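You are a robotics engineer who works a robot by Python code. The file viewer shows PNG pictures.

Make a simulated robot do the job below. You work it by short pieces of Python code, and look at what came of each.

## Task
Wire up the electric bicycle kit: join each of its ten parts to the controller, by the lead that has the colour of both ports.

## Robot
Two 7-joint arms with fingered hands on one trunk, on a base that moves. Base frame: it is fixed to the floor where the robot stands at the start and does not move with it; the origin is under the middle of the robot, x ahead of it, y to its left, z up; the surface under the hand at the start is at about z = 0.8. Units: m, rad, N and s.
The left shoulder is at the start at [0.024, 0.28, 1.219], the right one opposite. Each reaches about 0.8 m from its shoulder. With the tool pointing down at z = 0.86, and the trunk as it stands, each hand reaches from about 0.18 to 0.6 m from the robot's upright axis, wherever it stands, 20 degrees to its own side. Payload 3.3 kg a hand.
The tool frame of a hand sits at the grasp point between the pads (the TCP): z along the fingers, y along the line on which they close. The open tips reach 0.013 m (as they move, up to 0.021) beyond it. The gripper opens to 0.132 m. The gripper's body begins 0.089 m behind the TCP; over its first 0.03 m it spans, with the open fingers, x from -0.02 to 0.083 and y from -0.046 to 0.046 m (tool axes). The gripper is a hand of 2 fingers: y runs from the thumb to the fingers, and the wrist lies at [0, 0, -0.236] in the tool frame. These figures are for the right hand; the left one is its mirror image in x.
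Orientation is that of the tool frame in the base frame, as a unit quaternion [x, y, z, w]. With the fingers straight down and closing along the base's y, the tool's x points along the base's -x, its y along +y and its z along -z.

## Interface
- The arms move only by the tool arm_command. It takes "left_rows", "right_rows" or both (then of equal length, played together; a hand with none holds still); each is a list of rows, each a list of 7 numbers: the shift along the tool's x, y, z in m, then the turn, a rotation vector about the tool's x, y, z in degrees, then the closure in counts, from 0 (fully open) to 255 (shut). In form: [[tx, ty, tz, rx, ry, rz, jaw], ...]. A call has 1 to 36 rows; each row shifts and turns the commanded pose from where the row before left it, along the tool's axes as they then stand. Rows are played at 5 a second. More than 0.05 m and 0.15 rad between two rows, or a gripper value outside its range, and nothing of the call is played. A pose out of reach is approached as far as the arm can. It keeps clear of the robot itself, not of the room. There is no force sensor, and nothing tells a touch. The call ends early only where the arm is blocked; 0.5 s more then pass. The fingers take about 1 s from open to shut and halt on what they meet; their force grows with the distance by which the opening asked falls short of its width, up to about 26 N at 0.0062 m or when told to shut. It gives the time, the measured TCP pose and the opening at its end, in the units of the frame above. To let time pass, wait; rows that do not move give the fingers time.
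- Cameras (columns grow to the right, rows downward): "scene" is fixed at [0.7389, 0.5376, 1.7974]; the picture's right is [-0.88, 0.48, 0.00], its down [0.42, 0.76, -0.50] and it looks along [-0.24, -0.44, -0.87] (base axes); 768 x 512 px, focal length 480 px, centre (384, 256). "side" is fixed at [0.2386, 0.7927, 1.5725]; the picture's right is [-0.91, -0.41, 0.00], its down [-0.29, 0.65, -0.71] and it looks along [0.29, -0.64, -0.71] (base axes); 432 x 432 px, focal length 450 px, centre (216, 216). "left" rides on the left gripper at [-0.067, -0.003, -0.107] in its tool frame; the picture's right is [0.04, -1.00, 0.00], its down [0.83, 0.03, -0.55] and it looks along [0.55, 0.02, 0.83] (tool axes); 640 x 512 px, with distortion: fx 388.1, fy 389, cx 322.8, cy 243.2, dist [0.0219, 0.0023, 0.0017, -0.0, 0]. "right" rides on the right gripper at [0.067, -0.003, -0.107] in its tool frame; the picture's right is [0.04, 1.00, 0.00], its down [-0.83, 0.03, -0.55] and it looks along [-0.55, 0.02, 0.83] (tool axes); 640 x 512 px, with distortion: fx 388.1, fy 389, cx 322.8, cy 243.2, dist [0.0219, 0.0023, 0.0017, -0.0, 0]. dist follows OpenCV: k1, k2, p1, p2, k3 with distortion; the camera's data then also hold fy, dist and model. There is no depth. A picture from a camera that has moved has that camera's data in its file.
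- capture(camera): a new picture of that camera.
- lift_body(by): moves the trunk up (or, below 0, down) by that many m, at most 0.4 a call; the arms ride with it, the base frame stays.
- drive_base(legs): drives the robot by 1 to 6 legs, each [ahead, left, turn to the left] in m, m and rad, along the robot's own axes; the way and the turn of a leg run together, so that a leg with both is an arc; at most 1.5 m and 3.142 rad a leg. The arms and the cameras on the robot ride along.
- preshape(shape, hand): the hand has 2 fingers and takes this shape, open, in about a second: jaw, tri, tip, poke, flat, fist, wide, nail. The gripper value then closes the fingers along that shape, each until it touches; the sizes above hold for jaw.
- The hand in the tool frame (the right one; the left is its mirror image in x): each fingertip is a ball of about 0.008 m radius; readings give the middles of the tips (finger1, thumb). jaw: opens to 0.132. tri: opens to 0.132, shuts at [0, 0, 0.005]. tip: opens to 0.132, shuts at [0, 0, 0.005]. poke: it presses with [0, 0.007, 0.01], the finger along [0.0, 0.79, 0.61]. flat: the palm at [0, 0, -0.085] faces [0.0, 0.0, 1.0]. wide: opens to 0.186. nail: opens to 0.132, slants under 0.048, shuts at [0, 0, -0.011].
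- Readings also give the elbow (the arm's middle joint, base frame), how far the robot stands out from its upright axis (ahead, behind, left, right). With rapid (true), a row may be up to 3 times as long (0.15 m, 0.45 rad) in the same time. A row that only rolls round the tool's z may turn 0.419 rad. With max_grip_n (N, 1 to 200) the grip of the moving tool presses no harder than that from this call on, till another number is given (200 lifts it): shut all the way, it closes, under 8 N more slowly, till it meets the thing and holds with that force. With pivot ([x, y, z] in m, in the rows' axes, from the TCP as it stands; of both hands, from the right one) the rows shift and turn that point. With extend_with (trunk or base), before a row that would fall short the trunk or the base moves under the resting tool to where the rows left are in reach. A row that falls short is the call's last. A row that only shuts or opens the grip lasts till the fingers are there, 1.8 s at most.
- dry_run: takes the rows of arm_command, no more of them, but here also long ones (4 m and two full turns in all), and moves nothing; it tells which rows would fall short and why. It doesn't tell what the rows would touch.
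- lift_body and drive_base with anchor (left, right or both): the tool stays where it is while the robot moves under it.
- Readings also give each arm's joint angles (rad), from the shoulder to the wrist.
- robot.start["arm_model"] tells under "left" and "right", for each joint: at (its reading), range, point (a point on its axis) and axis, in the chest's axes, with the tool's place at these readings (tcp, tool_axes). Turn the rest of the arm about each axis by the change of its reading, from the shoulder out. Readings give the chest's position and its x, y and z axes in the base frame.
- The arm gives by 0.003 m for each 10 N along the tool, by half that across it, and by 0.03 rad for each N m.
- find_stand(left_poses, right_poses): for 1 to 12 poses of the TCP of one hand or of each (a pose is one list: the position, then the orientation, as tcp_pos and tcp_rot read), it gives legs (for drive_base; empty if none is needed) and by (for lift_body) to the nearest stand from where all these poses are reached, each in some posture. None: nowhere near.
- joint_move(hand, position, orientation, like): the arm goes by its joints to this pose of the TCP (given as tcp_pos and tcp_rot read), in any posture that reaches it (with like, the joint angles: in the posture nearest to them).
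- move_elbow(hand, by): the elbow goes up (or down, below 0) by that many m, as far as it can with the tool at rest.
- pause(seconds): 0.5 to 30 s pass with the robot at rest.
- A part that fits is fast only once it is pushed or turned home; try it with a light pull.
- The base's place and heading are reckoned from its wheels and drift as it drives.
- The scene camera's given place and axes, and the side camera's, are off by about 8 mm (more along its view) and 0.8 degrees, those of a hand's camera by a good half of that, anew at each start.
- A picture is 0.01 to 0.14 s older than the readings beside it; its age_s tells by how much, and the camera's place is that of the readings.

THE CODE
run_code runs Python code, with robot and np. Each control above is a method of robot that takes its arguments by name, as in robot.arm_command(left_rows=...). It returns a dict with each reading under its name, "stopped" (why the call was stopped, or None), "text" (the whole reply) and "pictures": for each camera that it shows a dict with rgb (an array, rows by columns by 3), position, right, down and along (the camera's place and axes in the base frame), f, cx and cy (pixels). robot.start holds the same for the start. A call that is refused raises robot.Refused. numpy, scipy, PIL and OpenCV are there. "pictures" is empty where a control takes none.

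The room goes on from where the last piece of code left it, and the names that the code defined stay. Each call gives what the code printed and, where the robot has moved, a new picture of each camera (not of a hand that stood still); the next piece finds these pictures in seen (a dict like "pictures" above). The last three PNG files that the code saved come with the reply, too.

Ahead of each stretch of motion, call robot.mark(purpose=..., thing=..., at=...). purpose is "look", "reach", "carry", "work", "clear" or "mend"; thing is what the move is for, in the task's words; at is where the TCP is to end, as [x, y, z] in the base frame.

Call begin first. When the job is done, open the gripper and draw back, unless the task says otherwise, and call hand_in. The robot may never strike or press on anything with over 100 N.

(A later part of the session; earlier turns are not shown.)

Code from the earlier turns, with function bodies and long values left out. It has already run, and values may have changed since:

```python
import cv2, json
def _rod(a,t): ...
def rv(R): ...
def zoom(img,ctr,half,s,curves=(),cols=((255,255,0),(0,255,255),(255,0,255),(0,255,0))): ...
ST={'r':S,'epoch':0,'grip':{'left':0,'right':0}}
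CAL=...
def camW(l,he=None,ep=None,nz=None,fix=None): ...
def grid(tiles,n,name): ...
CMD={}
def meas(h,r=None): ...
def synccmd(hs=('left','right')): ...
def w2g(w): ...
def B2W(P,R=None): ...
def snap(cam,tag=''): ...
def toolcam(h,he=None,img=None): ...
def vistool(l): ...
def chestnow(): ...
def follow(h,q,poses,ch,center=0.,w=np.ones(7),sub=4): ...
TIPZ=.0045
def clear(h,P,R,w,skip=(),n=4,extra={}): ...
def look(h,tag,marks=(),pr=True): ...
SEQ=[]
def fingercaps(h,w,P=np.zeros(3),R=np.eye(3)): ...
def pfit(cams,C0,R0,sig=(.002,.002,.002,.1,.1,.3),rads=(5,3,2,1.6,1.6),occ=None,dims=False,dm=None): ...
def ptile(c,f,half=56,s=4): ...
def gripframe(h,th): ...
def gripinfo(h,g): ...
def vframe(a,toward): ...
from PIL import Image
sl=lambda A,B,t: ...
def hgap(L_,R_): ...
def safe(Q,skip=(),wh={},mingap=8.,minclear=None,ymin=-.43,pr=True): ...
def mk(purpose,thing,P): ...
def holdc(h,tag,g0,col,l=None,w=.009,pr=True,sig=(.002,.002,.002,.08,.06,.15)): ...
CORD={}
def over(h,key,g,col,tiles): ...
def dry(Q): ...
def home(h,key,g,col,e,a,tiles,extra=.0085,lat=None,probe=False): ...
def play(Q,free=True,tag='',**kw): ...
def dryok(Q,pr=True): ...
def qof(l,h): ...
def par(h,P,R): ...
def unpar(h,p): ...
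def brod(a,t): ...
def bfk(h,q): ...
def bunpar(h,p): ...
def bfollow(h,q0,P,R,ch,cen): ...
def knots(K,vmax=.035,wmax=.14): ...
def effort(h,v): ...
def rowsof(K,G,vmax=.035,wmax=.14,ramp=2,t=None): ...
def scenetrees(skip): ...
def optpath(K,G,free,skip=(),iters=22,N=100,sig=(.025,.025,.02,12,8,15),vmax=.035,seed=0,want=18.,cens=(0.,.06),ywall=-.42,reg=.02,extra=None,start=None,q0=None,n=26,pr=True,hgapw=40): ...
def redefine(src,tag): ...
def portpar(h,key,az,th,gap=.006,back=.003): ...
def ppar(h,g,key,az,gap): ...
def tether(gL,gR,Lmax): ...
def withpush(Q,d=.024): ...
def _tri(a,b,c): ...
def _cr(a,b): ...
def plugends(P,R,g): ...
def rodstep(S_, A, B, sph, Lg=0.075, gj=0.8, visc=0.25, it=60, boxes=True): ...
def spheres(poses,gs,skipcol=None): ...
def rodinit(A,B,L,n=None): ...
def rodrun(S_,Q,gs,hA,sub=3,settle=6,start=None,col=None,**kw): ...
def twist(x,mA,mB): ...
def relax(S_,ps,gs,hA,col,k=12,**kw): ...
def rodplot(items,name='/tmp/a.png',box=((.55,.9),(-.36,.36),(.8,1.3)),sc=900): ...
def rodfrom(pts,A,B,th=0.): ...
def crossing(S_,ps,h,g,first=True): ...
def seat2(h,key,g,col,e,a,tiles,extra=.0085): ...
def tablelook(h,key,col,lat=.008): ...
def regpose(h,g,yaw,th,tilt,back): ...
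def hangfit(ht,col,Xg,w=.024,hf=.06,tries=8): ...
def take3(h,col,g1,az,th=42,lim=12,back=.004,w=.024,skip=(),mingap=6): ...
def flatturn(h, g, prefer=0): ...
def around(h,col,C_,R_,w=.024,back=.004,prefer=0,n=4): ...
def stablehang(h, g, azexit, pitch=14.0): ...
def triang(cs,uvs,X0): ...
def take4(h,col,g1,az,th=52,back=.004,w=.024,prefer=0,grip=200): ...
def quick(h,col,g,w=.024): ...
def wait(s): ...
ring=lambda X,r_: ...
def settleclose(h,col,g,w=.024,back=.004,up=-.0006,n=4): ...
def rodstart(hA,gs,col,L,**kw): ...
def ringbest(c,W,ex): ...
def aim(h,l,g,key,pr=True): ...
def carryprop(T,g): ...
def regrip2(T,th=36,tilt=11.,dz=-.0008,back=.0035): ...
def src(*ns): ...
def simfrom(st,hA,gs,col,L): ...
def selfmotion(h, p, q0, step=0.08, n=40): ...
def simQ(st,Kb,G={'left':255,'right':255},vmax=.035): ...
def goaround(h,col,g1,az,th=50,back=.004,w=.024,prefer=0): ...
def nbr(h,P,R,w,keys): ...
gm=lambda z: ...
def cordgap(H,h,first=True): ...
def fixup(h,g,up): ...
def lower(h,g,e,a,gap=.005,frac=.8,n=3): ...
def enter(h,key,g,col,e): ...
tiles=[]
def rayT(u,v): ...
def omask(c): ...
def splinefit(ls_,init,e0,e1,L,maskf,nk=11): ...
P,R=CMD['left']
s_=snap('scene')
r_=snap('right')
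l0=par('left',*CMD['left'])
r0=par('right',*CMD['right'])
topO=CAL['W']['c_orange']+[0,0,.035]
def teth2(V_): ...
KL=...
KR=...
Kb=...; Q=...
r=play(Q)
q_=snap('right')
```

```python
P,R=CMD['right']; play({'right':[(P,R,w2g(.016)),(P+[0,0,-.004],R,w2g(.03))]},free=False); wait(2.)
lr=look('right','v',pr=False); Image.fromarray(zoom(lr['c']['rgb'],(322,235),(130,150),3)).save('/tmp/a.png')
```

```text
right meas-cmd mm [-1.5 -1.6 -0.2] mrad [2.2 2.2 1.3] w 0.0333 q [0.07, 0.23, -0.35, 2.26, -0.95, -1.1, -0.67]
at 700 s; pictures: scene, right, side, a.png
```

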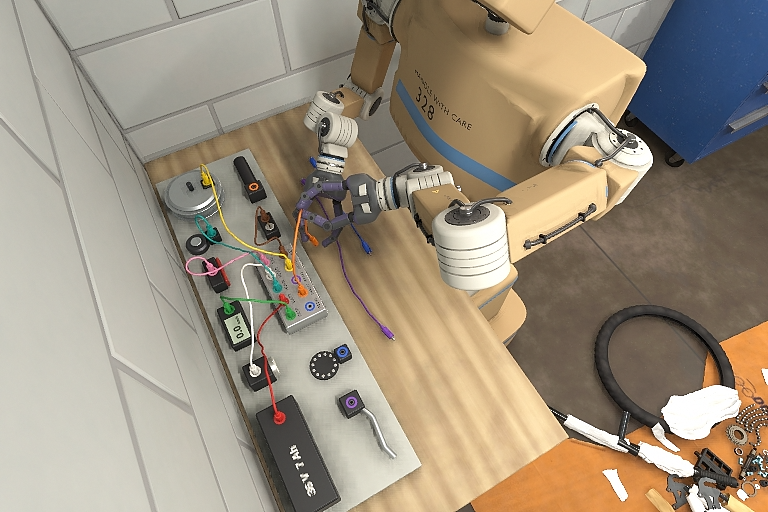

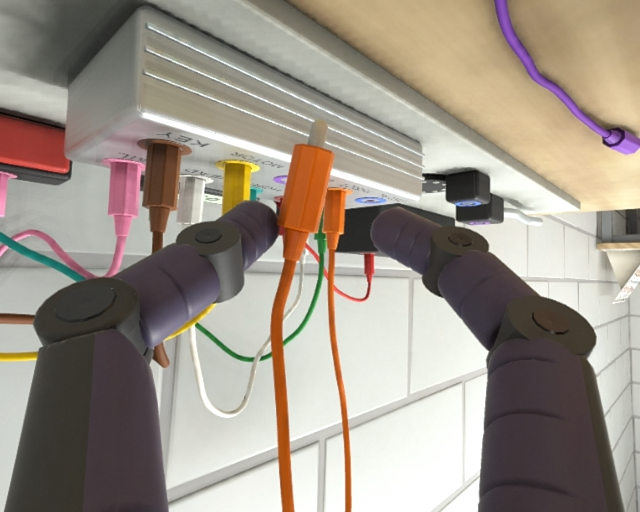

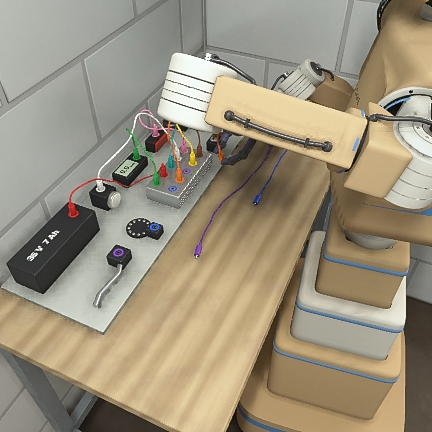

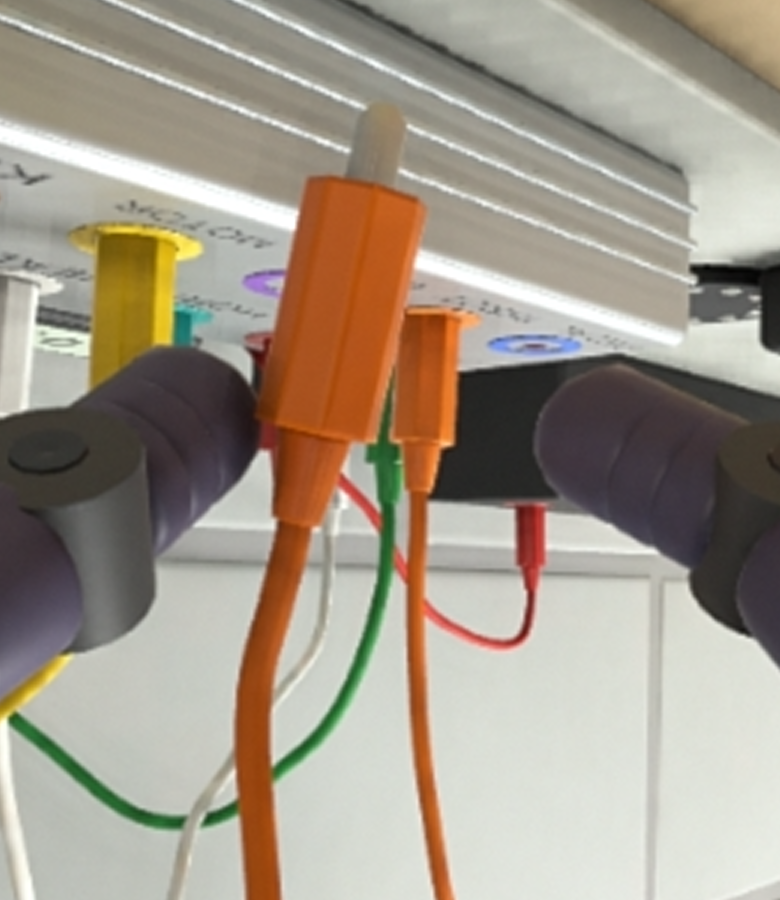

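```python
def multifit(h,img,C0,R0,col,w,ths=(-25,-12,0,12),pr=True):
    tc=toolcam(h,img=img); occ=fingercaps(h,w); o=tc['position']; out=[]
    for dth in ths:
        for dd in(-.05,0,.05):
            for ro in(0,22):
                k=pfit([tc],o+(C0-o)*(1+dd),_rod(np.array([0,1.,0]),np.radians(dth))@R0@_rod(np.array([0,0,1.]),np.radians(ro)),(.003,.003,.003,.15,.15,.25),rads=(6,4,2.5,1.6),occ=occ); k['tc']=tc; out.append(k)
    out.sort(key=lambda k:-k['good'])
    if pr:
        for k in out[:4]: print(gripinfo(h,k))
    return out[0]
tc=toolcam('right'); o=tc['position']; C0=o+rayT(192+342/3,85+310/3)*.122; a0=rayT(192+385/3,85+105/3)*.122-rayT(192+298/3,85+520/3)*.122; a0/=np.linalg.norm(a0)
gR=multifit('right',lr['c']['rgb'],C0,vframe(a0,o-C0),'orange',.031); P,R=vistool(lr); print(np.round(P+R@gR['C'],4),np.round(R@gR['R'][:,2],2),np.degrees(flatturn('right',gR)))
Image.fromarray(ptile(gR['tc'],gR,(45,75),6)).save('/tmp/a.png')
```

```text
up 2.4 side -6.7 along 11.3 theta 58.6 yaw 10.1 roll -15.3 (94/145)
up 2.2 side -6.7 along 11.3 theta 58.8 yaw 10.1 roll -15.3 (93/145)
up 2.2 side -6.7 along 11.3 theta 58.8 yaw 10.1 roll -10.0 (91/147)
up 2.0 side -6.7 along 11.3 theta 59.1 yaw 10.1 roll -15.3 (91/145)
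[ 0.5986 -0.0293  0.8788] [-0.21  0.04 -0.98] -14.874748995554949
at 700 s; pictures: a.png
```

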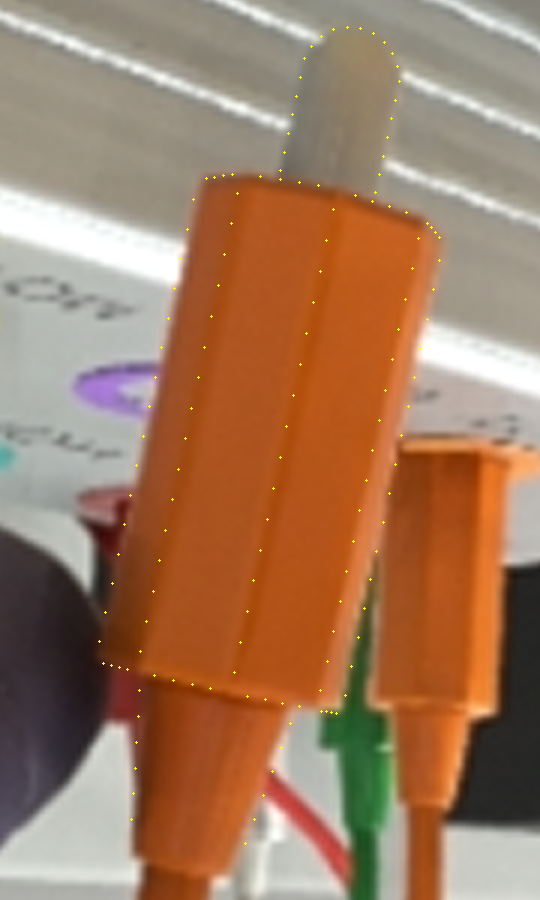

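```python
def squareup(h,g,th,back=.0045,up=-.0002,ks=(-1,0,1),ymid=-.001):
    P,R=CMD[h]; Cb=P+R@g['C']; Rp=R@g['R']; Fr=gripframe(h,th); out=[]
    for k in range(8):
        Rt=Rp@_rod(np.array([0,0,1.]),k*np.pi/4)@Fr.T; out.append((np.linalg.norm(rv(R.T@Rt)),Cb-Rt@(np.array([0,ymid,TIPZ])+Fr@[up,0,back]),Rt))
    out.sort(key=lambda x:x[0]); return out[:2]
for ang,Pt,Rt in squareup('right',gR,50):
    print(np.round(np.degrees(ang)),np.round(par('right',Pt,Rt),3),np.round(follow('right',np.array(ST['r']['right_joint angles']),[(Pt,Rt)]*2,chestnow())[-1],2),clear('right',*B2W(Pt,Rt),.026,n=2),hgap((*meas('left'),.004),(Pt,Rt,.026)))
```

```text
19.0 [  0.599  -0.03    0.884  69.876  42.904 164.136] [ 0.42  0.39 -0.36  2.01 -1.41 -0.6  -0.21  0.    0.41 -0.36  0.98] [(26.8, 'ctrl', 'tnail'), (37.9, 'c_brown', 'tknuck')] (96.5, 'cam', 'palm')
34.0 [  0.598  -0.027   0.885  20.376  50.7   171.55 ] [ 0.3   0.18 -0.78  2.17 -0.47 -1.68 -0.35  0.    0.37 -0.3   0.94] [(35.9, 'ctrl', 'tnail'), (49.7, 'c_brown', 'tnail')] (23.6, 'cam', 'palm')
at 700 s; pictures: none, as the robot has not moved
```

```python
def movearound(h,g,Pt,Rt,w,col):
    P0_,R0_=CMD[h]; Cb,Rb=P0_+R0_@g['C'],R0_@g['R']; m=max(2,int(np.linalg.norm(rv(R0_.T@Rt))/.11)+1); gc=w2g(w)
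    c0=g['C']; c1=Rt.T@(Cb-Pt); rows=[]
    for u in np.arange(1,m+1)/m:
        R_=sl(R0_,Rt,u); rows.append((Cb-R_@(c0+(c1-c0)*min(1,u*1.5)),R_,gc))
    assert dryok({h:rows}); play({h:rows},free=False); wait(.8); q=snap(h,'around')
    g=multifit(h,q['c']['rgb'],c1,Rt.T@Rb,col,w,ths=(-6,0,6),pr=False); g=holdc(h,'around',g,col,l=q,w=w); print('flatturn %.1f'%np.degrees(flatturn(h,g))); return g
ang,Pt,Rt=squareup('right',gR,51)[0]; P,R=CMD['right']; Cb=P+R@gR['C']; ax=R@gR['R'][:,2]; Y=_rod(ax,np.radians(5)); Pt=Cb+Y@(Pt-Cb); Rt=Y@Rt; print(np.round(par('right',Pt,Rt),3))
SEQ.clear(); gR=movearound('right',gR,Pt,Rt,.026,'orange'); grid(SEQ,1,'/tmp/a.png')
```

```text
[  0.599  -0.03    0.884  64.432  42.979 164.664]
right meas-cmd mm [-1.6 -0.1 -1.7] mrad [0.3 0.3 0.3] w 0.0261 q [0.39, 0.44, -0.43, 2.1, -1.32, -0.68, -0.11]
around    up -0.3 side -1.4 along 4.0 theta 52.4 yaw 1.0 roll 1.7 (80/131) col 0.94 w 0.0261
flatturn 1.7
at 702 s; pictures: scene, right, side, a.png
```

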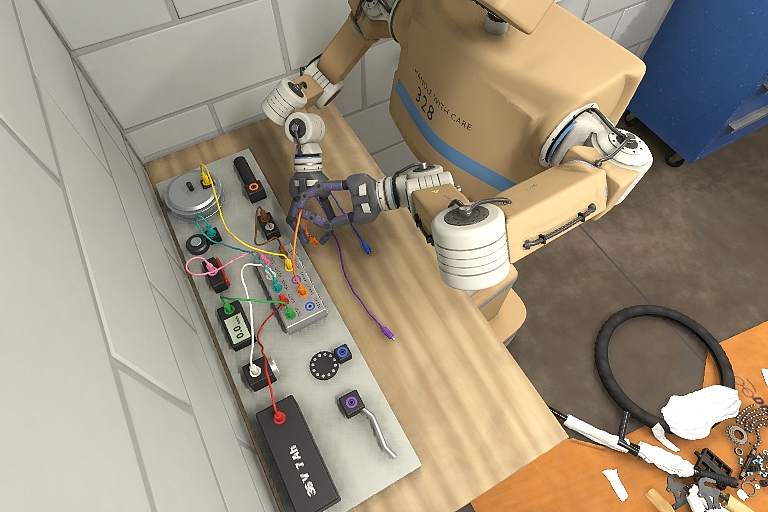

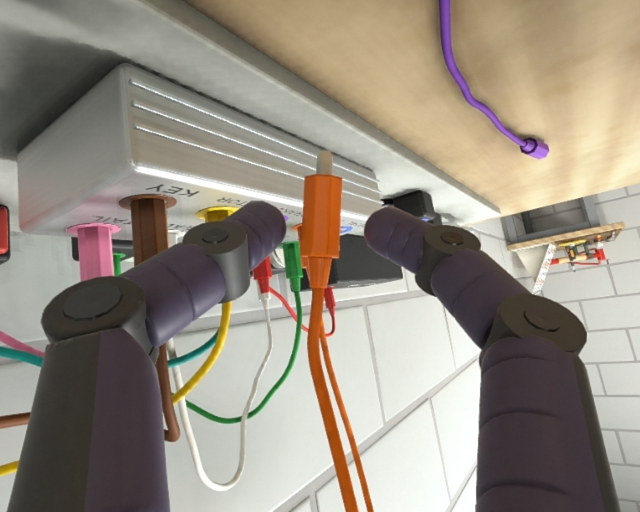

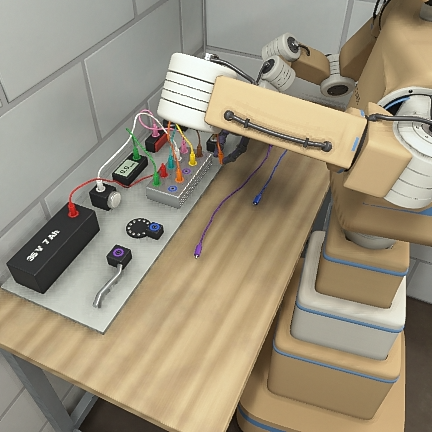

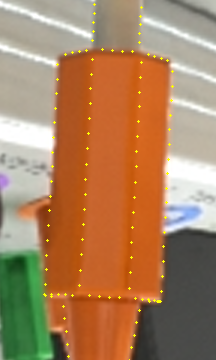

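```python
SEQ.clear(); gR=settleclose('right','orange',gR,w=.026,back=.004,up=0.); grid(SEQ,1,'/tmp/a.png')
q0R=np.array(ST['r']['right_joint angles'])
for th in(50,53,56):
  for az in(-4,0,4,8,12):
    o=[]
    for gap in(.02,.005,-.004,-.018):
        M_=selfmotion('right',portpar('right','p_orange',az,th,gap,.004),[-0.22, 0.33, -0.06, 2.3, -0.13, -1.21, -1.06],n=8); 
        q_=follow('right',[-0.22, 0.33, -0.06, 2.3, -0.13, -1.21, -1.06] if not o else q_[:7],[unpar('right',portpar('right','p_orange',az,th,gap,.004))]*3,chestnow())[-1]; o.append(round(q_[9],3))
    print(th,az,o,np.round(q_[:7],2).tolist())
```

```text
right meas-cmd mm [ 1.2  0.3 -0.6] mrad [-1.4 -0.5 -0.3] w 0.0261 q [0.42, 0.48, -0.48, 2.1, -1.28, -0.67, -0.1]
track up 0.4 side -0.2 along 4.5 theta 51.7 yaw 1.0 roll 1.7 (96/151)
right meas-cmd mm [ 1.3  0.3 -1. ] mrad [0.3 0.3 0.3] w 0.0143 q [0.42, 0.48, -0.48, 2.1, -1.28, -0.67, -0.11]
shut      up -1.2 side -1.2 along 4.1 theta 53.6 yaw 0.2 roll -1.5 (73/101) col 0.96 w 0.0143
50 -4 [np.float64(-0.456), np.float64(-0.453), np.float64(-0.452), np.float64(-0.449)] [1.46, 0.82, -2.57, 2.26, 0.79, -1.4, -0.0]
50 0 [np.float64(-0.508), np.float64(-0.502), np.float64(-0.478), np.float64(-0.462)] [1.43, 0.87, -2.57, 2.27, 0.88, -1.3, -0.16]
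50 4 [np.float64(-0.345), np.float64(-0.269), np.float64(-0.269), np.float64(-0.267)] [-0.24, -0.07, 0.18, 2.28, -0.19, -1.13, -1.5]
50 8 [np.float64(-0.382), np.float64(-0.28), np.float64(-0.258), np.float64(-0.239)] [-0.14, -0.19, 0.49, 2.26, -0.82, -1.12, -1.22]
50 12 [np.float64(-0.4), np.float64(-0.354), np.float64(-0.337), np.float64(-0.317)] [-0.17, 0.09, 0.38, 2.25, -0.95, -1.04, -0.86]
53 -4 [np.float64(-0.293), np.float64(-0.363), np.float64(-0.392), np.float64(-0.423)] [0.16, 0.64, -1.03, 2.23, 1.41, -1.1, -1.67]
53 0 [np.float64(-0.345), np.float64(-0.383), np.float64(-0.393), np.float64(-0.402)] [-0.17, 0.48, -0.49, 2.26, 0.74, -1.06, -1.51]
53 4 [np.float64(-0.378), np.float64(-0.368), np.float64(-0.365), np.float64(-0.363)] [-0.3, 0.28, -0.11, 2.27, 0.13, -1.03, -1.34]
53 8 [np.float64(-0.399), np.float64(-0.372), np.float64(-0.361), np.float64(-0.351)] [-0.3, 0.22, 0.1, 2.27, -0.31, -1.0, -1.14]
53 12 [np.float64(-0.404), np.float64(-0.38), np.float64(-0.368), np.float64(-0.354)] [-0.27, 0.22, 0.22, 2.25, -0.61, -0.94, -0.97]
56 -4 [np.float64(-0.333), np.float64(-0.36), np.float64(-0.371), np.float64(-0.383)] [-0.13, 0.42, -0.62, 2.23, 1.04, -0.95, -1.71]
56 0 [np.float64(-0.348), np.float64(-0.366), np.float64(-0.373), np.float64(-0.379)] [-0.25, 0.37, -0.38, 2.25, 0.63, -0.95, -1.55]
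56 4 [np.float64(-0.375), np.float64(-0.374), np.float64(-0.373), np.float64(-0.372)] [-0.33, 0.32, -0.17, 2.26, 0.23, -0.93, -1.37]
56 8 [np.float64(-0.395), np.float64(-0.381), np.float64(-0.375), np.float64(-0.368)] [-0.35, 0.28, 0.01, 2.26, -0.12, -0.9, -1.2]
56 12 [np.float64(-0.403), np.float64(-0.386), np.float64(-0.378), np.float64(-0.368)] [-0.34, 0.27, 0.14, 2.24, -0.41, -0.85, -1.07]
at 704 s; pictures: scene, right, side, a.png
```

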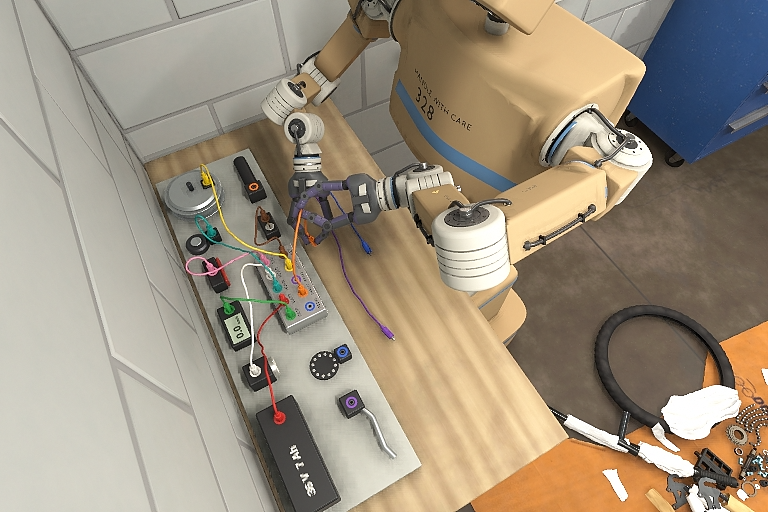

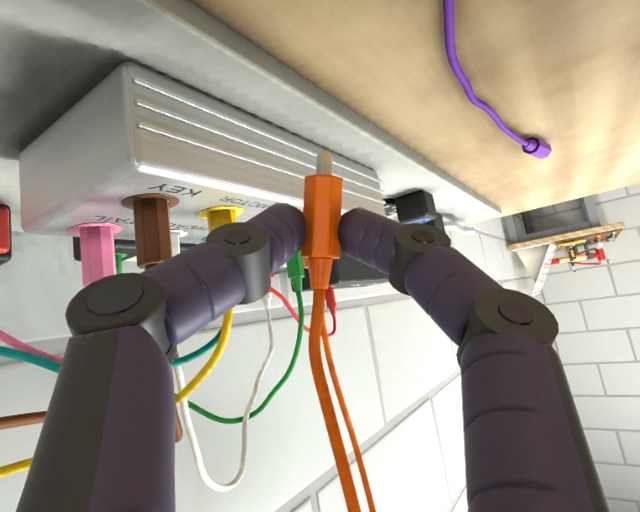

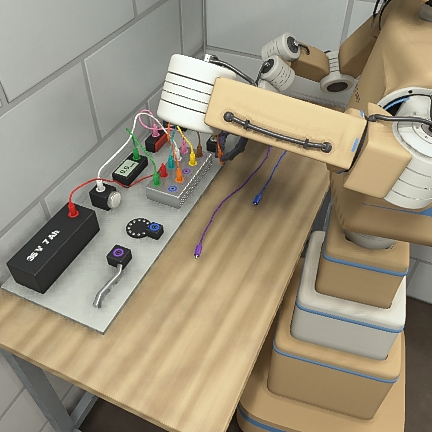

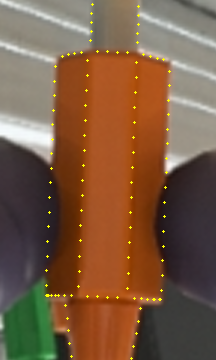

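```python
gR=fixup('right',gR,-.0003); synccmd(); pR=ppar('right',gR,'p_orange',13,.02); print(np.round(pR,3))
def teth3(V_):
    a_=V_['left'][0]+V_['left'][1]@np.array([0,0,TIPZ]); b=V_['right'][0]+V_['right'][1]@(gR['C']-gR['R'][:,2]*.022); d=np.linalg.norm(a_-b,axis=-1); d2=np.linalg.norm(a_-topO,axis=-1)
    return 5000*((np.maximum(d-np.maximum(.136,d[:,:1]),0)**2).sum(1)+(np.maximum(d2-.215,0)**2).sum(1))
KL=np.array([[.615,-.012,1.04,-30,16,134],[.635,-.06,1.022,-35,17,120],[.66,-.105,.995,-38,18,104],[.679,-.132,.968,-40,18,92]])
KR=np.array([[.606,-.055,.905,56,38,170],[.628,-.14,.915,36,27,180],[.655,-.215,.91,21,28,180],pR])
Q,Kb=optpath({'left':KL,'right':KR},{'left':255,'right':255},{'left':[0,1,2],'right':[0,1,2]},extra=teth3,iters=18,reg=.3,cens=(0.,.03),vmax=.024)
safe(Q,ymin=-.445,wh={'left':.004}); print(dryok(Q))
print([int(np.linalg.norm(a_[0]+a_[1][:,2]*TIPZ-b[0]-b[1]@(gR['C']-gR['R'][:,2]*.022))*1e3) for a_,b in zip(Q['left'],Q['right'])],[int(np.linalg.norm(a_[0]-topO)*1e3) for a_ in Q['left']])
print(np.round(follow('right',np.array(ST['r']['right_joint angles']),Q['right'],chestnow())[:,9],2))
```

```text
[  0.654  -0.257   0.901  12.879  36.406 180.204]
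left end q [1.07, -0.04, -1.66, 1.51, 0.16, -0.76, 1.12] elbow [0.45, 0.27, 1.07] min y 0.274 margin 0.37
   clearance 23.4 (mid 38.0) body 0.037
right end q [-0.21, 0.73, -0.05, 2.36, -0.5, -0.99, -0.48] elbow [0.27, -0.47, 1.0] min y -0.472 margin 0.23
   clearance 16.0 (mid 16.0) body 0.092
   gap 86 {'leftlen': 1.2, 'rightlen': 1.8, 'rightlim': 0.3, 'rightelb': 3.3, 't': 1.1}
cost 22.0 -> 8.7 11 s
left [[0.617, -0.018, 1.039, -28.0, 20.0, 133.0], [0.633, -0.06, 1.021, -36.0, 19.0, 120.0], [0.665, -0.104, 0.99, -41.0, 18.0, 103.0], [0.679, -0.132, 0.968, -40.0, 18.0, 92.0]]
right [[0.601, -0.057, 0.911, 55.0, 33.0, 164.0], [0.619, -0.135, 0.913, 34.0, 22.0, 179.0], [0.656, -0.211, 0.904, 14.0, 21.0, 177.0], [0.654, -0.257, 0.901, 13.0, 36.0, 180.0]]
left n13 margin 0.29(q4) end [1.11, -0.04, -1.71, 1.51, 0.16, -0.77, 1.18] elbow y 0.27..0.36 z>1.08 clear ((53.0, 'c_brown.cord', 'tmid'), 10)
right n13 margin 0.15(q4) end [-0.22, 0.69, -0.02, 2.36, -0.55, -0.99, -0.49] elbow y -0.46..-0.34 z>0.94 clear ((16.0, 'p_brown.cord', 'tnail'), 7)
arm gap 0.097 hand gap ((86.6, 'cam', 'palm'), 2)
UNSAFE ['right elbow at wall']
True
[138, 124, 118, 117, 117, 118, 119, 121, 124, 128, 131, 133, 134] [178, 179, 181, 182, 184, 185, 187, 189, 192, 197, 204, 209, 211]
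[-0.38 -0.4  -0.41 -0.4  -0.39 -0.38 -0.36 -0.34 -0.32 -0.32 -0.36 -0.41 -0.44]
at 704 s; pictures: scene, side
```

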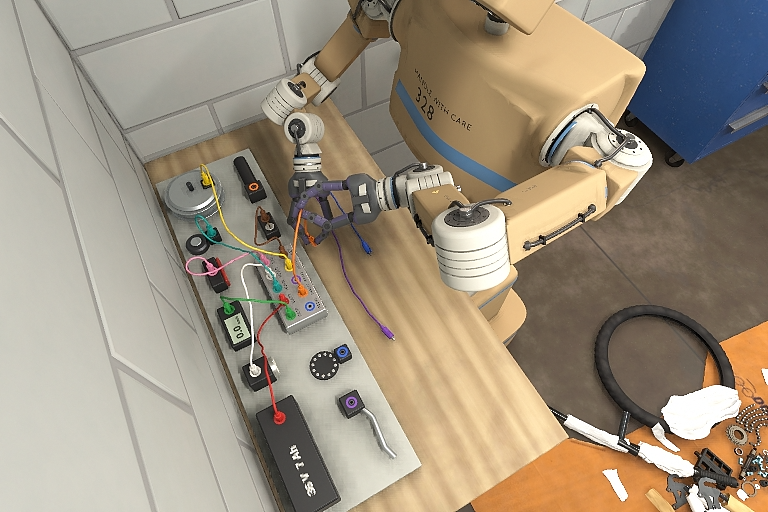

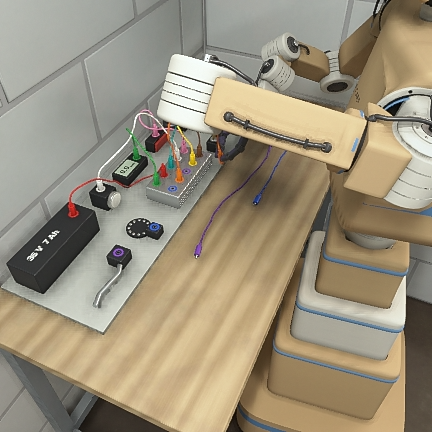

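```python
pR=ppar('right',gR,'p_orange',10,.02)
KR=np.array([[.606,-.055,.905,52,36,168],[.628,-.14,.915,32,24,180],[.662,-.225,.905,14,24,180],[.660,-.25,.90,11,32,180],pR]); KL=np.vstack([Kb['left'][:3],Kb['left'][2]*.3+Kb['left'][3]*.7,Kb['left'][3]])
Q,Kb=optpath({'left':KL,'right':KR},{'left':255,'right':255},{'left':[0,1,2],'right':[0,1,2,3]},extra=teth3,iters=26,reg=.1,cens=(0.,.015),vmax=.024,ywall=-.37)
safe(Q,ymin=-.445,wh={'left':.004},cen=.01); print(dryok(Q))
print([int(np.linalg.norm(a_[0]+a_[1][:,2]*TIPZ-b[0]-b[1]@(gR['C']-gR['R'][:,2]*.022))*1e3) for a_,b in zip(Q['left'],Q['right'])],[int(np.linalg.norm(a_[0]-topO)*1e3) for a_ in Q['left']])
print(np.round(follow('right',np.array(ST['r']['right_joint angles']),withpush(Q,.038)['right'],chestnow())[:,9],2))
```

```text
left end q [0.97, -0.04, -1.55, 1.51, 0.15, -0.75, 0.98] elbow [0.43, 0.27, 1.05] min y 0.272 margin 0.37
   clearance 23.4 (mid 36.5) body 0.036
right end q [-0.19, 0.25, 0.27, 2.37, -0.89, -1.07, -0.66] elbow [0.25, -0.36, 0.94] min y -0.379 margin 0.22
   clearance 18.3 (mid 18.3) body 0.043
   gap 63 {'leftlen': 1.2, 'rightlen': 2.1, 'rightlim': 0.1, 'rightelb': 0.7, 't': 1.5}
cost 42.8 -> 6.6 15 s
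left [[0.621, -0.023, 1.044, -25.0, 21.0, 128.0], [0.635, -0.065, 1.024, -34.0, 21.0, 117.0], [0.664, -0.105, 0.991, -42.0, 18.0, 104.0], [0.675, -0.123, 0.975, -40.0, 18.0, 95.0], [0.679, -0.132, 0.968, -40.0, 18.0, 92.0]]
right [[0.61, -0.042, 0.906, 40.0, 25.0, 161.0], [0.634, -0.132, 0.918, 27.0, 17.0, 172.0], [0.66, -0.213, 0.906, 9.0, 25.0, 186.0], [0.694, -0.231, 0.896, 8.0, 37.0, 183.0], [0.654, -0.257, 0.901, 10.0, 36.0, 180.0]]
left n18 margin 0.28(q4) end [1.0, -0.03, -1.59, 1.51, 0.15, -0.75, 1.02] elbow y 0.27..0.35 z>1.06 clear ((53.3, 'c_brown.cord', 'tmid'), 14)
right n18 margin 0.14(q4) end [-0.19, 0.27, 0.26, 2.37, -0.87, -1.07, -0.66] elbow y -0.38..-0.32 z>0.93 clear ((14.7, 'p_brown.cord', 'tnail'), 10)
arm gap 0.086 hand gap ((64.5, 'cam', 'palm'), 5)
True
[144, 140, 135, 130, 125, 118, 114, 112, 112, 114, 117, 121, 124, 123, 123, 126, 131, 134] [178, 179, 181, 183, 185, 189, 190, 190, 191, 192, 193, 194, 197, 201, 206, 209, 211, 211]
[-0.38 -0.38 -0.38 -0.36 -0.33 -0.32 -0.33 -0.34 -0.35 -0.35 -0.34 -0.32 -0.31 -0.32 -0.33 -0.33 -0.35 -0.35 -0.33 -0.31 -0.3 ]
at 704 s; pictures: scene, side
```

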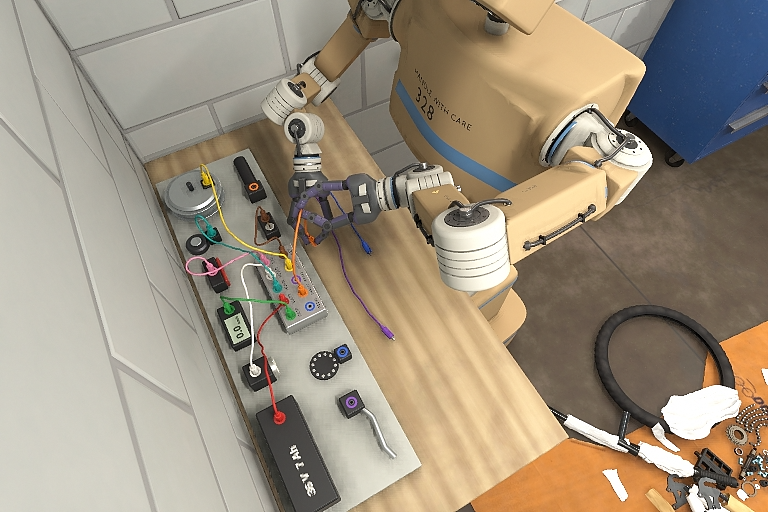

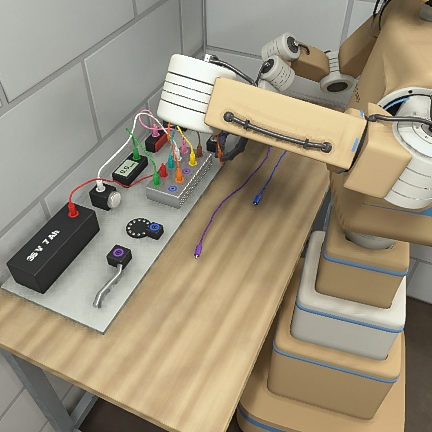

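```python
Kb['right'][3]=[.675,-.238,.90,8,34,182]
Q,_=optpath(Kb,{'left':255,'right':255},{},vmax=.024,cens=(0.,.015),pr=False); ey=follow('right',np.array(ST['r']['right_joint angles']),withpush(Q,.038)['right'],chestnow())[:,9]; print(np.round(ey,2))
assert ey.min()>-.415 and safe(Q,ymin=-.445,wh={'left':.004},cen=.01,pr=False) and dryok(Q)
mk('carry','orange lead',pR[:3]); r=play(Q,max_grip_n=16); assert not r['stopped']; print(r['right_elbow'])
P,R=CMD['left']; mk('clear','orange lead',P-R[:,2]*.05); play({'left':[(P,R,w2g(.012)),(P-R[:,2]*.004,R,w2g(.026)),(P-R[:,2]*.022,R,w2g(.028)),(P-R[:,2]*.045,R,w2g(.028))]})
SEQ.clear(); tiles=[]; gR,eR,aR,lR=over('right','p_orange',gR,'orange',tiles); grid(tiles,1,'/tmp/a.png')
```

```text
[-0.38 -0.38 -0.37 -0.36 -0.32 -0.32 -0.34 -0.35 -0.35 -0.35 -0.33 -0.31 -0.32 -0.36 -0.4  -0.42 -0.4  -0.39 -0.38]
Traceback (most recent call last):
  File "code438", line 3, in <module>
    assert ey.min()>-.415 and safe(Q,ymin=-.445,wh={'left':.004},cen=.01,pr=False) and dryok(Q)
           ^^^^^^^^^^^^^^^^^^^^^^^^^^^^^^^^^^^^^^^^^^^^^^^^^^^^^^^^^^^^^^^^^^^^^^^^^^^^^^^^^^^^
AssertionError
at 704 s; pictures: none, as the robot has not moved
```

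```python
Kb['right'][3]=[.684,-.235,.898,8,35.5,182.5]
Q,_=optpath(Kb,{'left':255,'right':255},{},vmax=.024,cens=(0.,.015),pr=False); ey=follow('right',np.array(ST['r']['right_joint angles']),withpush(Q,.038)['right'],chestnow())[:,9]; print(np.round(ey,2))
assert ey.min()>-.415 and safe(Q,ymin=-.445,wh={'left':.004},cen=.01,pr=False) and dryok(Q)
mk('carry','orange lead',pR[:3]); r=play(Q,max_grip_n=16); assert not r['stopped']; print(r['right_elbow'])
P,R=CMD['left']; mk('clear','orange lead',P-R[:,2]*.05); play({'left':[(P,R,w2g(.012)),(P-R[:,2]*.004,R,w2g(.026)),(P-R[:,2]*.022,R,w2g(.028)),(P-R[:,2]*.045,R,w2g(.028))]})
SEQ.clear(); tiles=[]; gR,eR,aR,lR=over('right','p_orange',gR,'orange',tiles); grid(tiles,1,'/tmp/a.png')
```

```text
[-0.38 -0.38 -0.38 -0.36 -0.33 -0.32 -0.33 -0.35 -0.35 -0.35 -0.33 -0.32 -0.31 -0.33 -0.37 -0.39 -0.4  -0.38 -0.37 -0.36]
left meas-cmd mm [ 1.5 -0.4 -0.1] mrad [-1.3 -3.   1.7] w 0.0004 q [1.02, -0.04, -1.61, 1.52, 0.17, -0.77, 1.03]
right meas-cmd mm [-1.9 -0.4  1.3] mrad [-0.   4.7 -0.8] w 0.0122 q [-0.24, 0.48, 0.09, 2.39, -0.62, -1.08, -0.61]
[0.2503, -0.4161, 0.9619]
left meas-cmd mm [-0.5 -0.6  0.6] mrad [ 1.2  1.1 -0.4] w 0.0289 q [1.03, 0.08, -1.65, 1.76, 0.23, -0.89, 1.0]
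over      up -2.6 side -0.5 along 4.5 theta 51.6 yaw 0.5 roll -1.2 (80/112) col 1.00 w 0.0122
tip-port mm [ 0.4  1.5 19.8] tilt deg [1.8 0.7] ring 117 [0.4 0.9 3. ] marks []
at 710 s; pictures: scene, right, left, side, a.png
```

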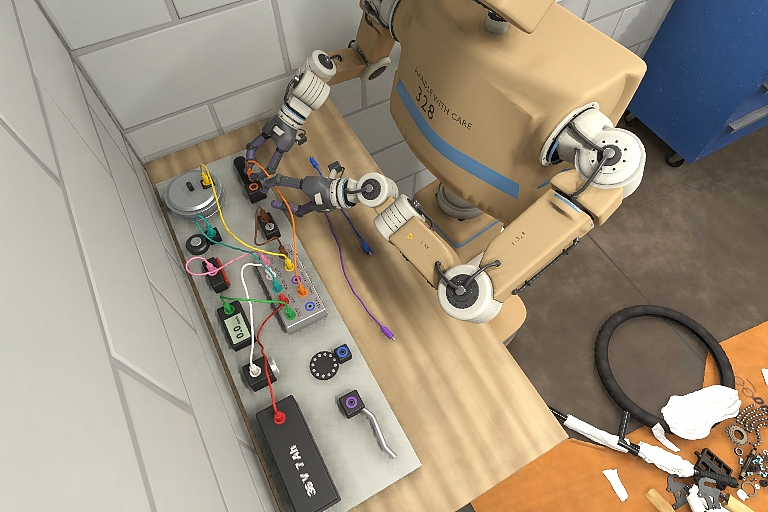

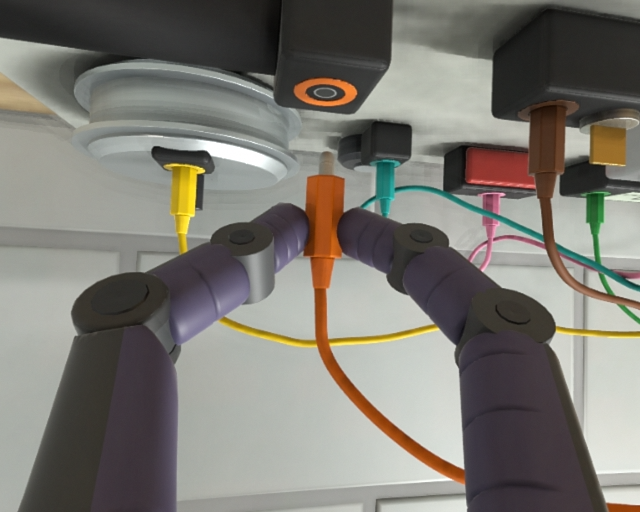

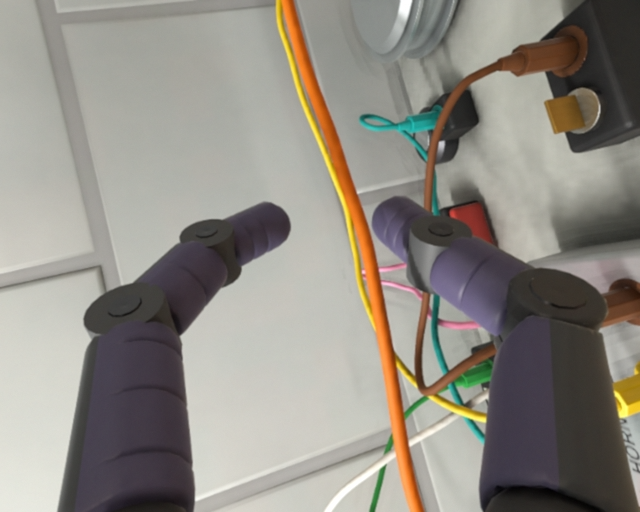

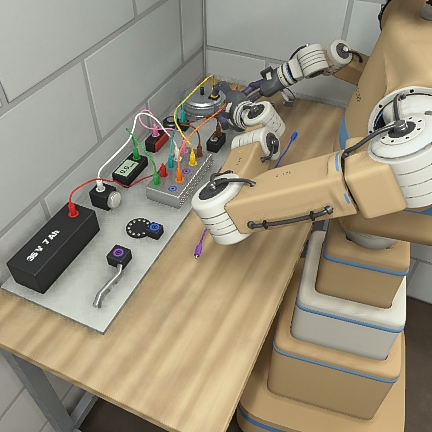

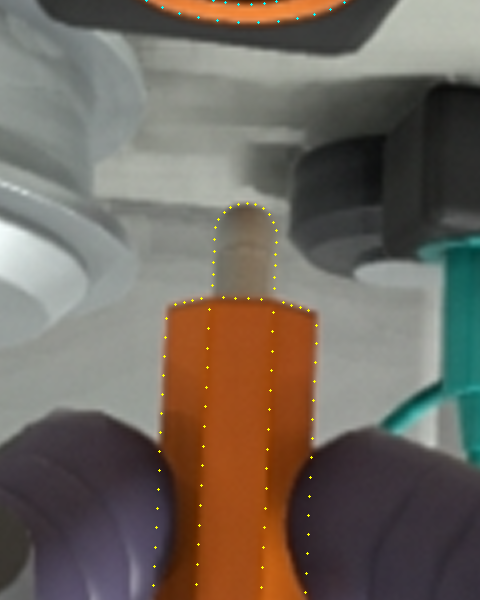

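```python
gRx=fixup('right',gR,-.0014); eR,aR=aim('right',lR,gRx,'p_orange')
Q4={'right':lower('right',gRx,eR,aR,frac=.4)}; print(np.round(follow('right',np.array(ST['r']['right_joint angles']),withpush(Q4,.024)['right'],chestnow())[:,9],3)); assert dryok(withpush(Q4,.024))
play(Q4,free=False); print(ST['r']['right_elbow']); SEQ.clear(); tiles=[]; gR,eR,aR,lR=over('right','p_orange',gR,'orange',tiles); grid(tiles,1,'/tmp/a.png')
P,R=vistool(lR); v=ringbest(camW(lR),CAL['W']['p_orange'],np.zeros((1,2))); print('ball line',np.round((P+R@[0,-.001,TIPZ]-v['X'])*1e3,1))
```

```text
tip-port mm [-0.8  1.2 19.9] tilt deg [1.8 0.7] ring 117 [0.4 0.9 3. ] marks []
[-0.412 -0.406 -0.401 -0.392 -0.385 -0.379]
right meas-cmd mm [-0.4  0.1  0.7] mrad [1.  1.3 0.4] w 0.0122 q [-0.26, 0.4, 0.11, 2.34, -0.57, -1.04, -0.75]
[0.2397, -0.3985, 0.9541]
over      up -2.2 side -0.5 along 4.4 theta 51.2 yaw 0.5 roll -1.3 (78/113) col 1.00 w 0.0122
tip-port mm [ 1.2 -0.6  5.1] tilt deg [1.2 0.3] ring 82 [-0.4 -0.1  0.2] marks ['p_orange']
ball line [-1.5 -1.6 32. ]
at 712 s; pictures: scene, right, side, a.png
```

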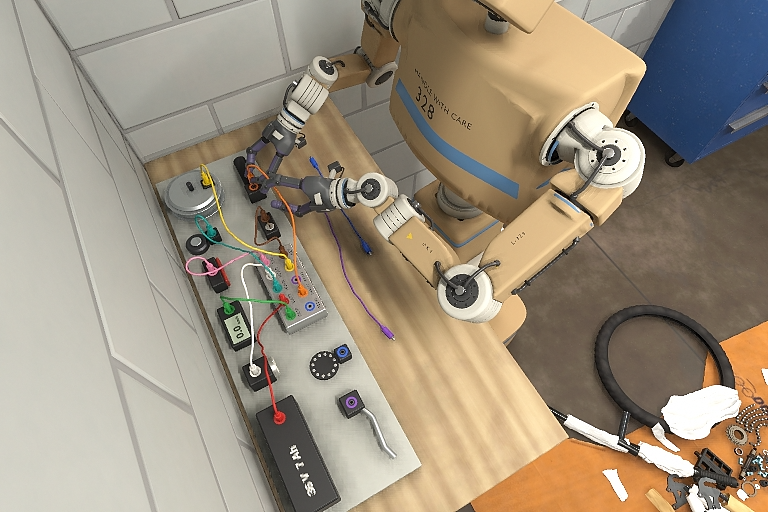

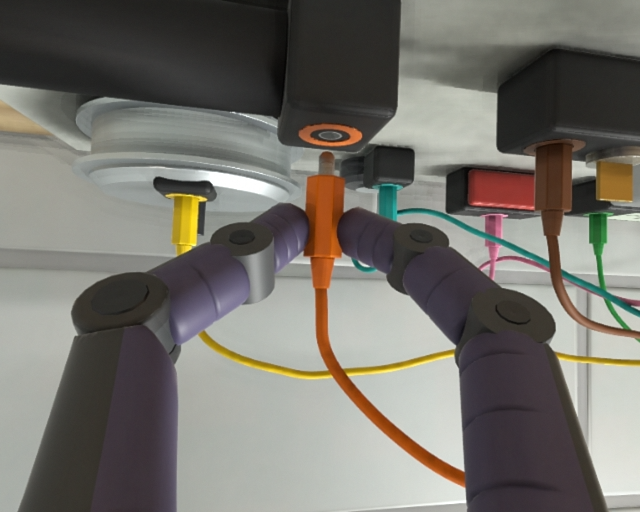

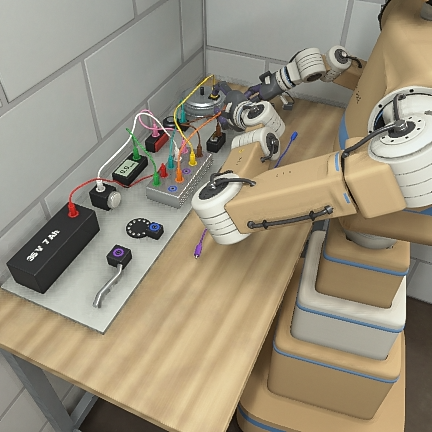

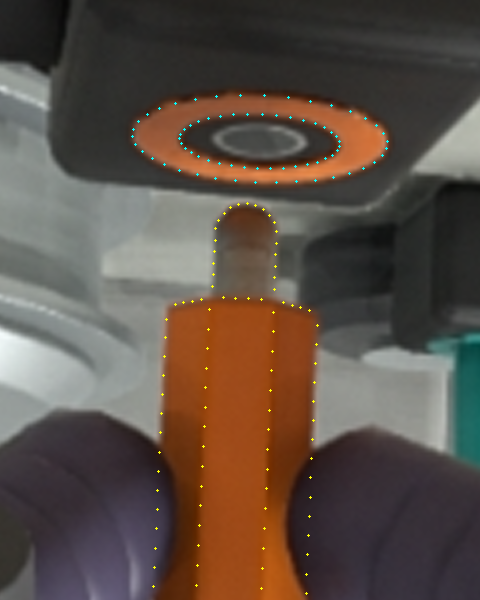

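```python
gR,eR,aR=enter('right','p_orange',gR,'orange',np.array([.0004,-.0008,.0062])); print(ST['r']['right_elbow']); Image.fromarray(gR['tile']).save('/tmp/a.png')
```

```text
right meas-cmd mm [-1.6 -0.1  1.7] mrad [ 2.1 -1.3 -1.3] w 0.0122 q [-0.29, 0.35, 0.11, 2.32, -0.48, -1.02, -0.88]
lag [-1.2 -0.2  1. ]
entering  up -3.1 side -0.4 along 4.1 theta 53.5 yaw 0.7 roll -1.8 (75/107) col 1.00 w 0.0122
tip-port mm [ 0.4  0.1 -3.3] tilt deg [-0.9  0.3] ring 70 [ 0.2 -0.8  2. ] marks []
ball line [-2.3 -1.4 25.7]
[0.232, -0.387, 0.9549]
at 712 s; pictures: scene, right, side, a.png
```

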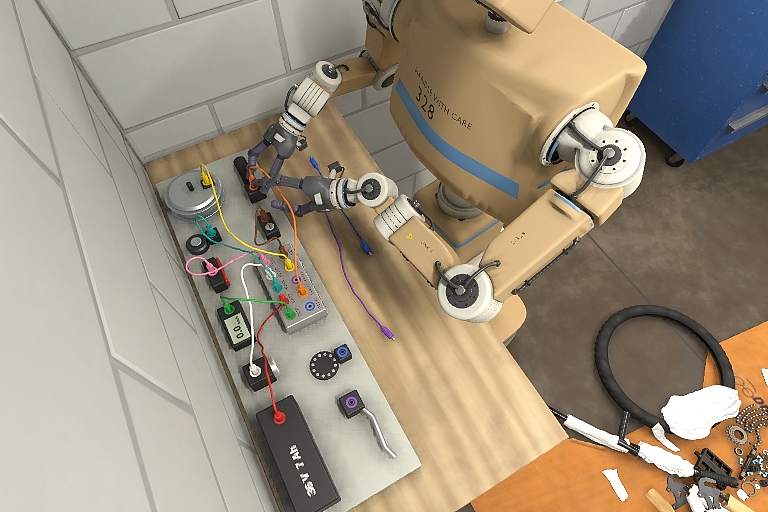

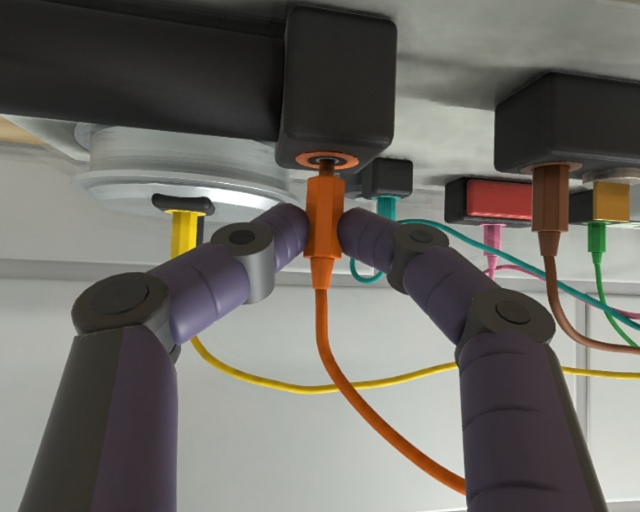

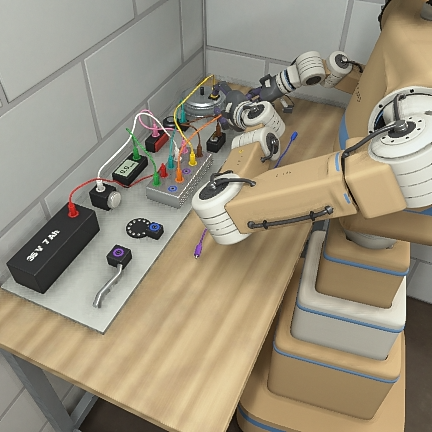

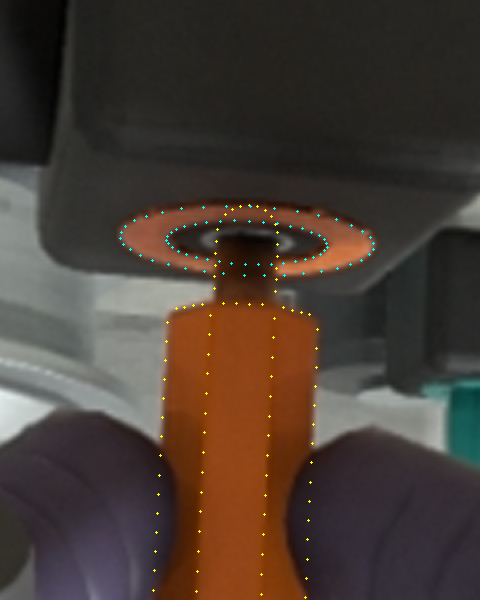

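```python
tiles=[]
gR,eR,aR,ok=home('right','p_orange',gR,'orange',eR,aR,tiles,lat=np.array([.0018,.0003,0]),probe=True,extra=.008); print('OK',ok,ST['r']['right_elbow'])
grid([cv2.resize(t,(480,600)) for t in tiles],len(tiles),'/tmp/a.png')
```

```text
right meas-cmd mm [-1.9 -0.1  3.3] mrad [ 2.1 -1.3 -1.3] w 0.0123 q [-0.29, 0.33, 0.11, 2.31, -0.46, -1.01, -0.92]
probe     up -2.0 side -0.5 along 3.5 theta 53.6 yaw -0.4 roll -2.4 (77/104) col 1.00 w 0.0123
tip-port mm [ 0.6  0.1 -5. ] tilt deg [-0.5 -0.8] ring 54 [0.3 0.6 2.5] marks []
probe lag [-0.3  0.1  1.6]
right meas-cmd mm [-1.7 -0.5  7.2] mrad [ 5.5 -9.9 -2.2] w 0.013 q [-0.3, 0.3, 0.1, 2.28, -0.39, -0.98, -1.0]
home      up -1.9 side -0.2 along 2.6 theta 56.5 yaw -1.2 roll 0.3 (66/83) col 0.96 w 0.013
tip-port mm [ 0.1  0.1 -8. ] tilt deg [-2.9 -1.8] ring 9 [ 2.6  0.6 -0.6] marks []
lag [-0.1 -0.4  5.5] depth by arm -12.2
right meas-cmd mm [-1.7 -0.  -1.2] mrad [2.2 7.7 1.3] w 0.0125 q [-0.29, 0.33, 0.1, 2.3, -0.45, -1.01, -0.93]
pull [-0.   0.1 -2.9]
plug rose 0.33 mm against its ring [[0.75, -4.25], [-0.25, -3.25]] match 0.98 0.95
OK True [0.2266, -0.3809, 0.9447]
at 714 s; pictures: scene, right, side, a.png
```

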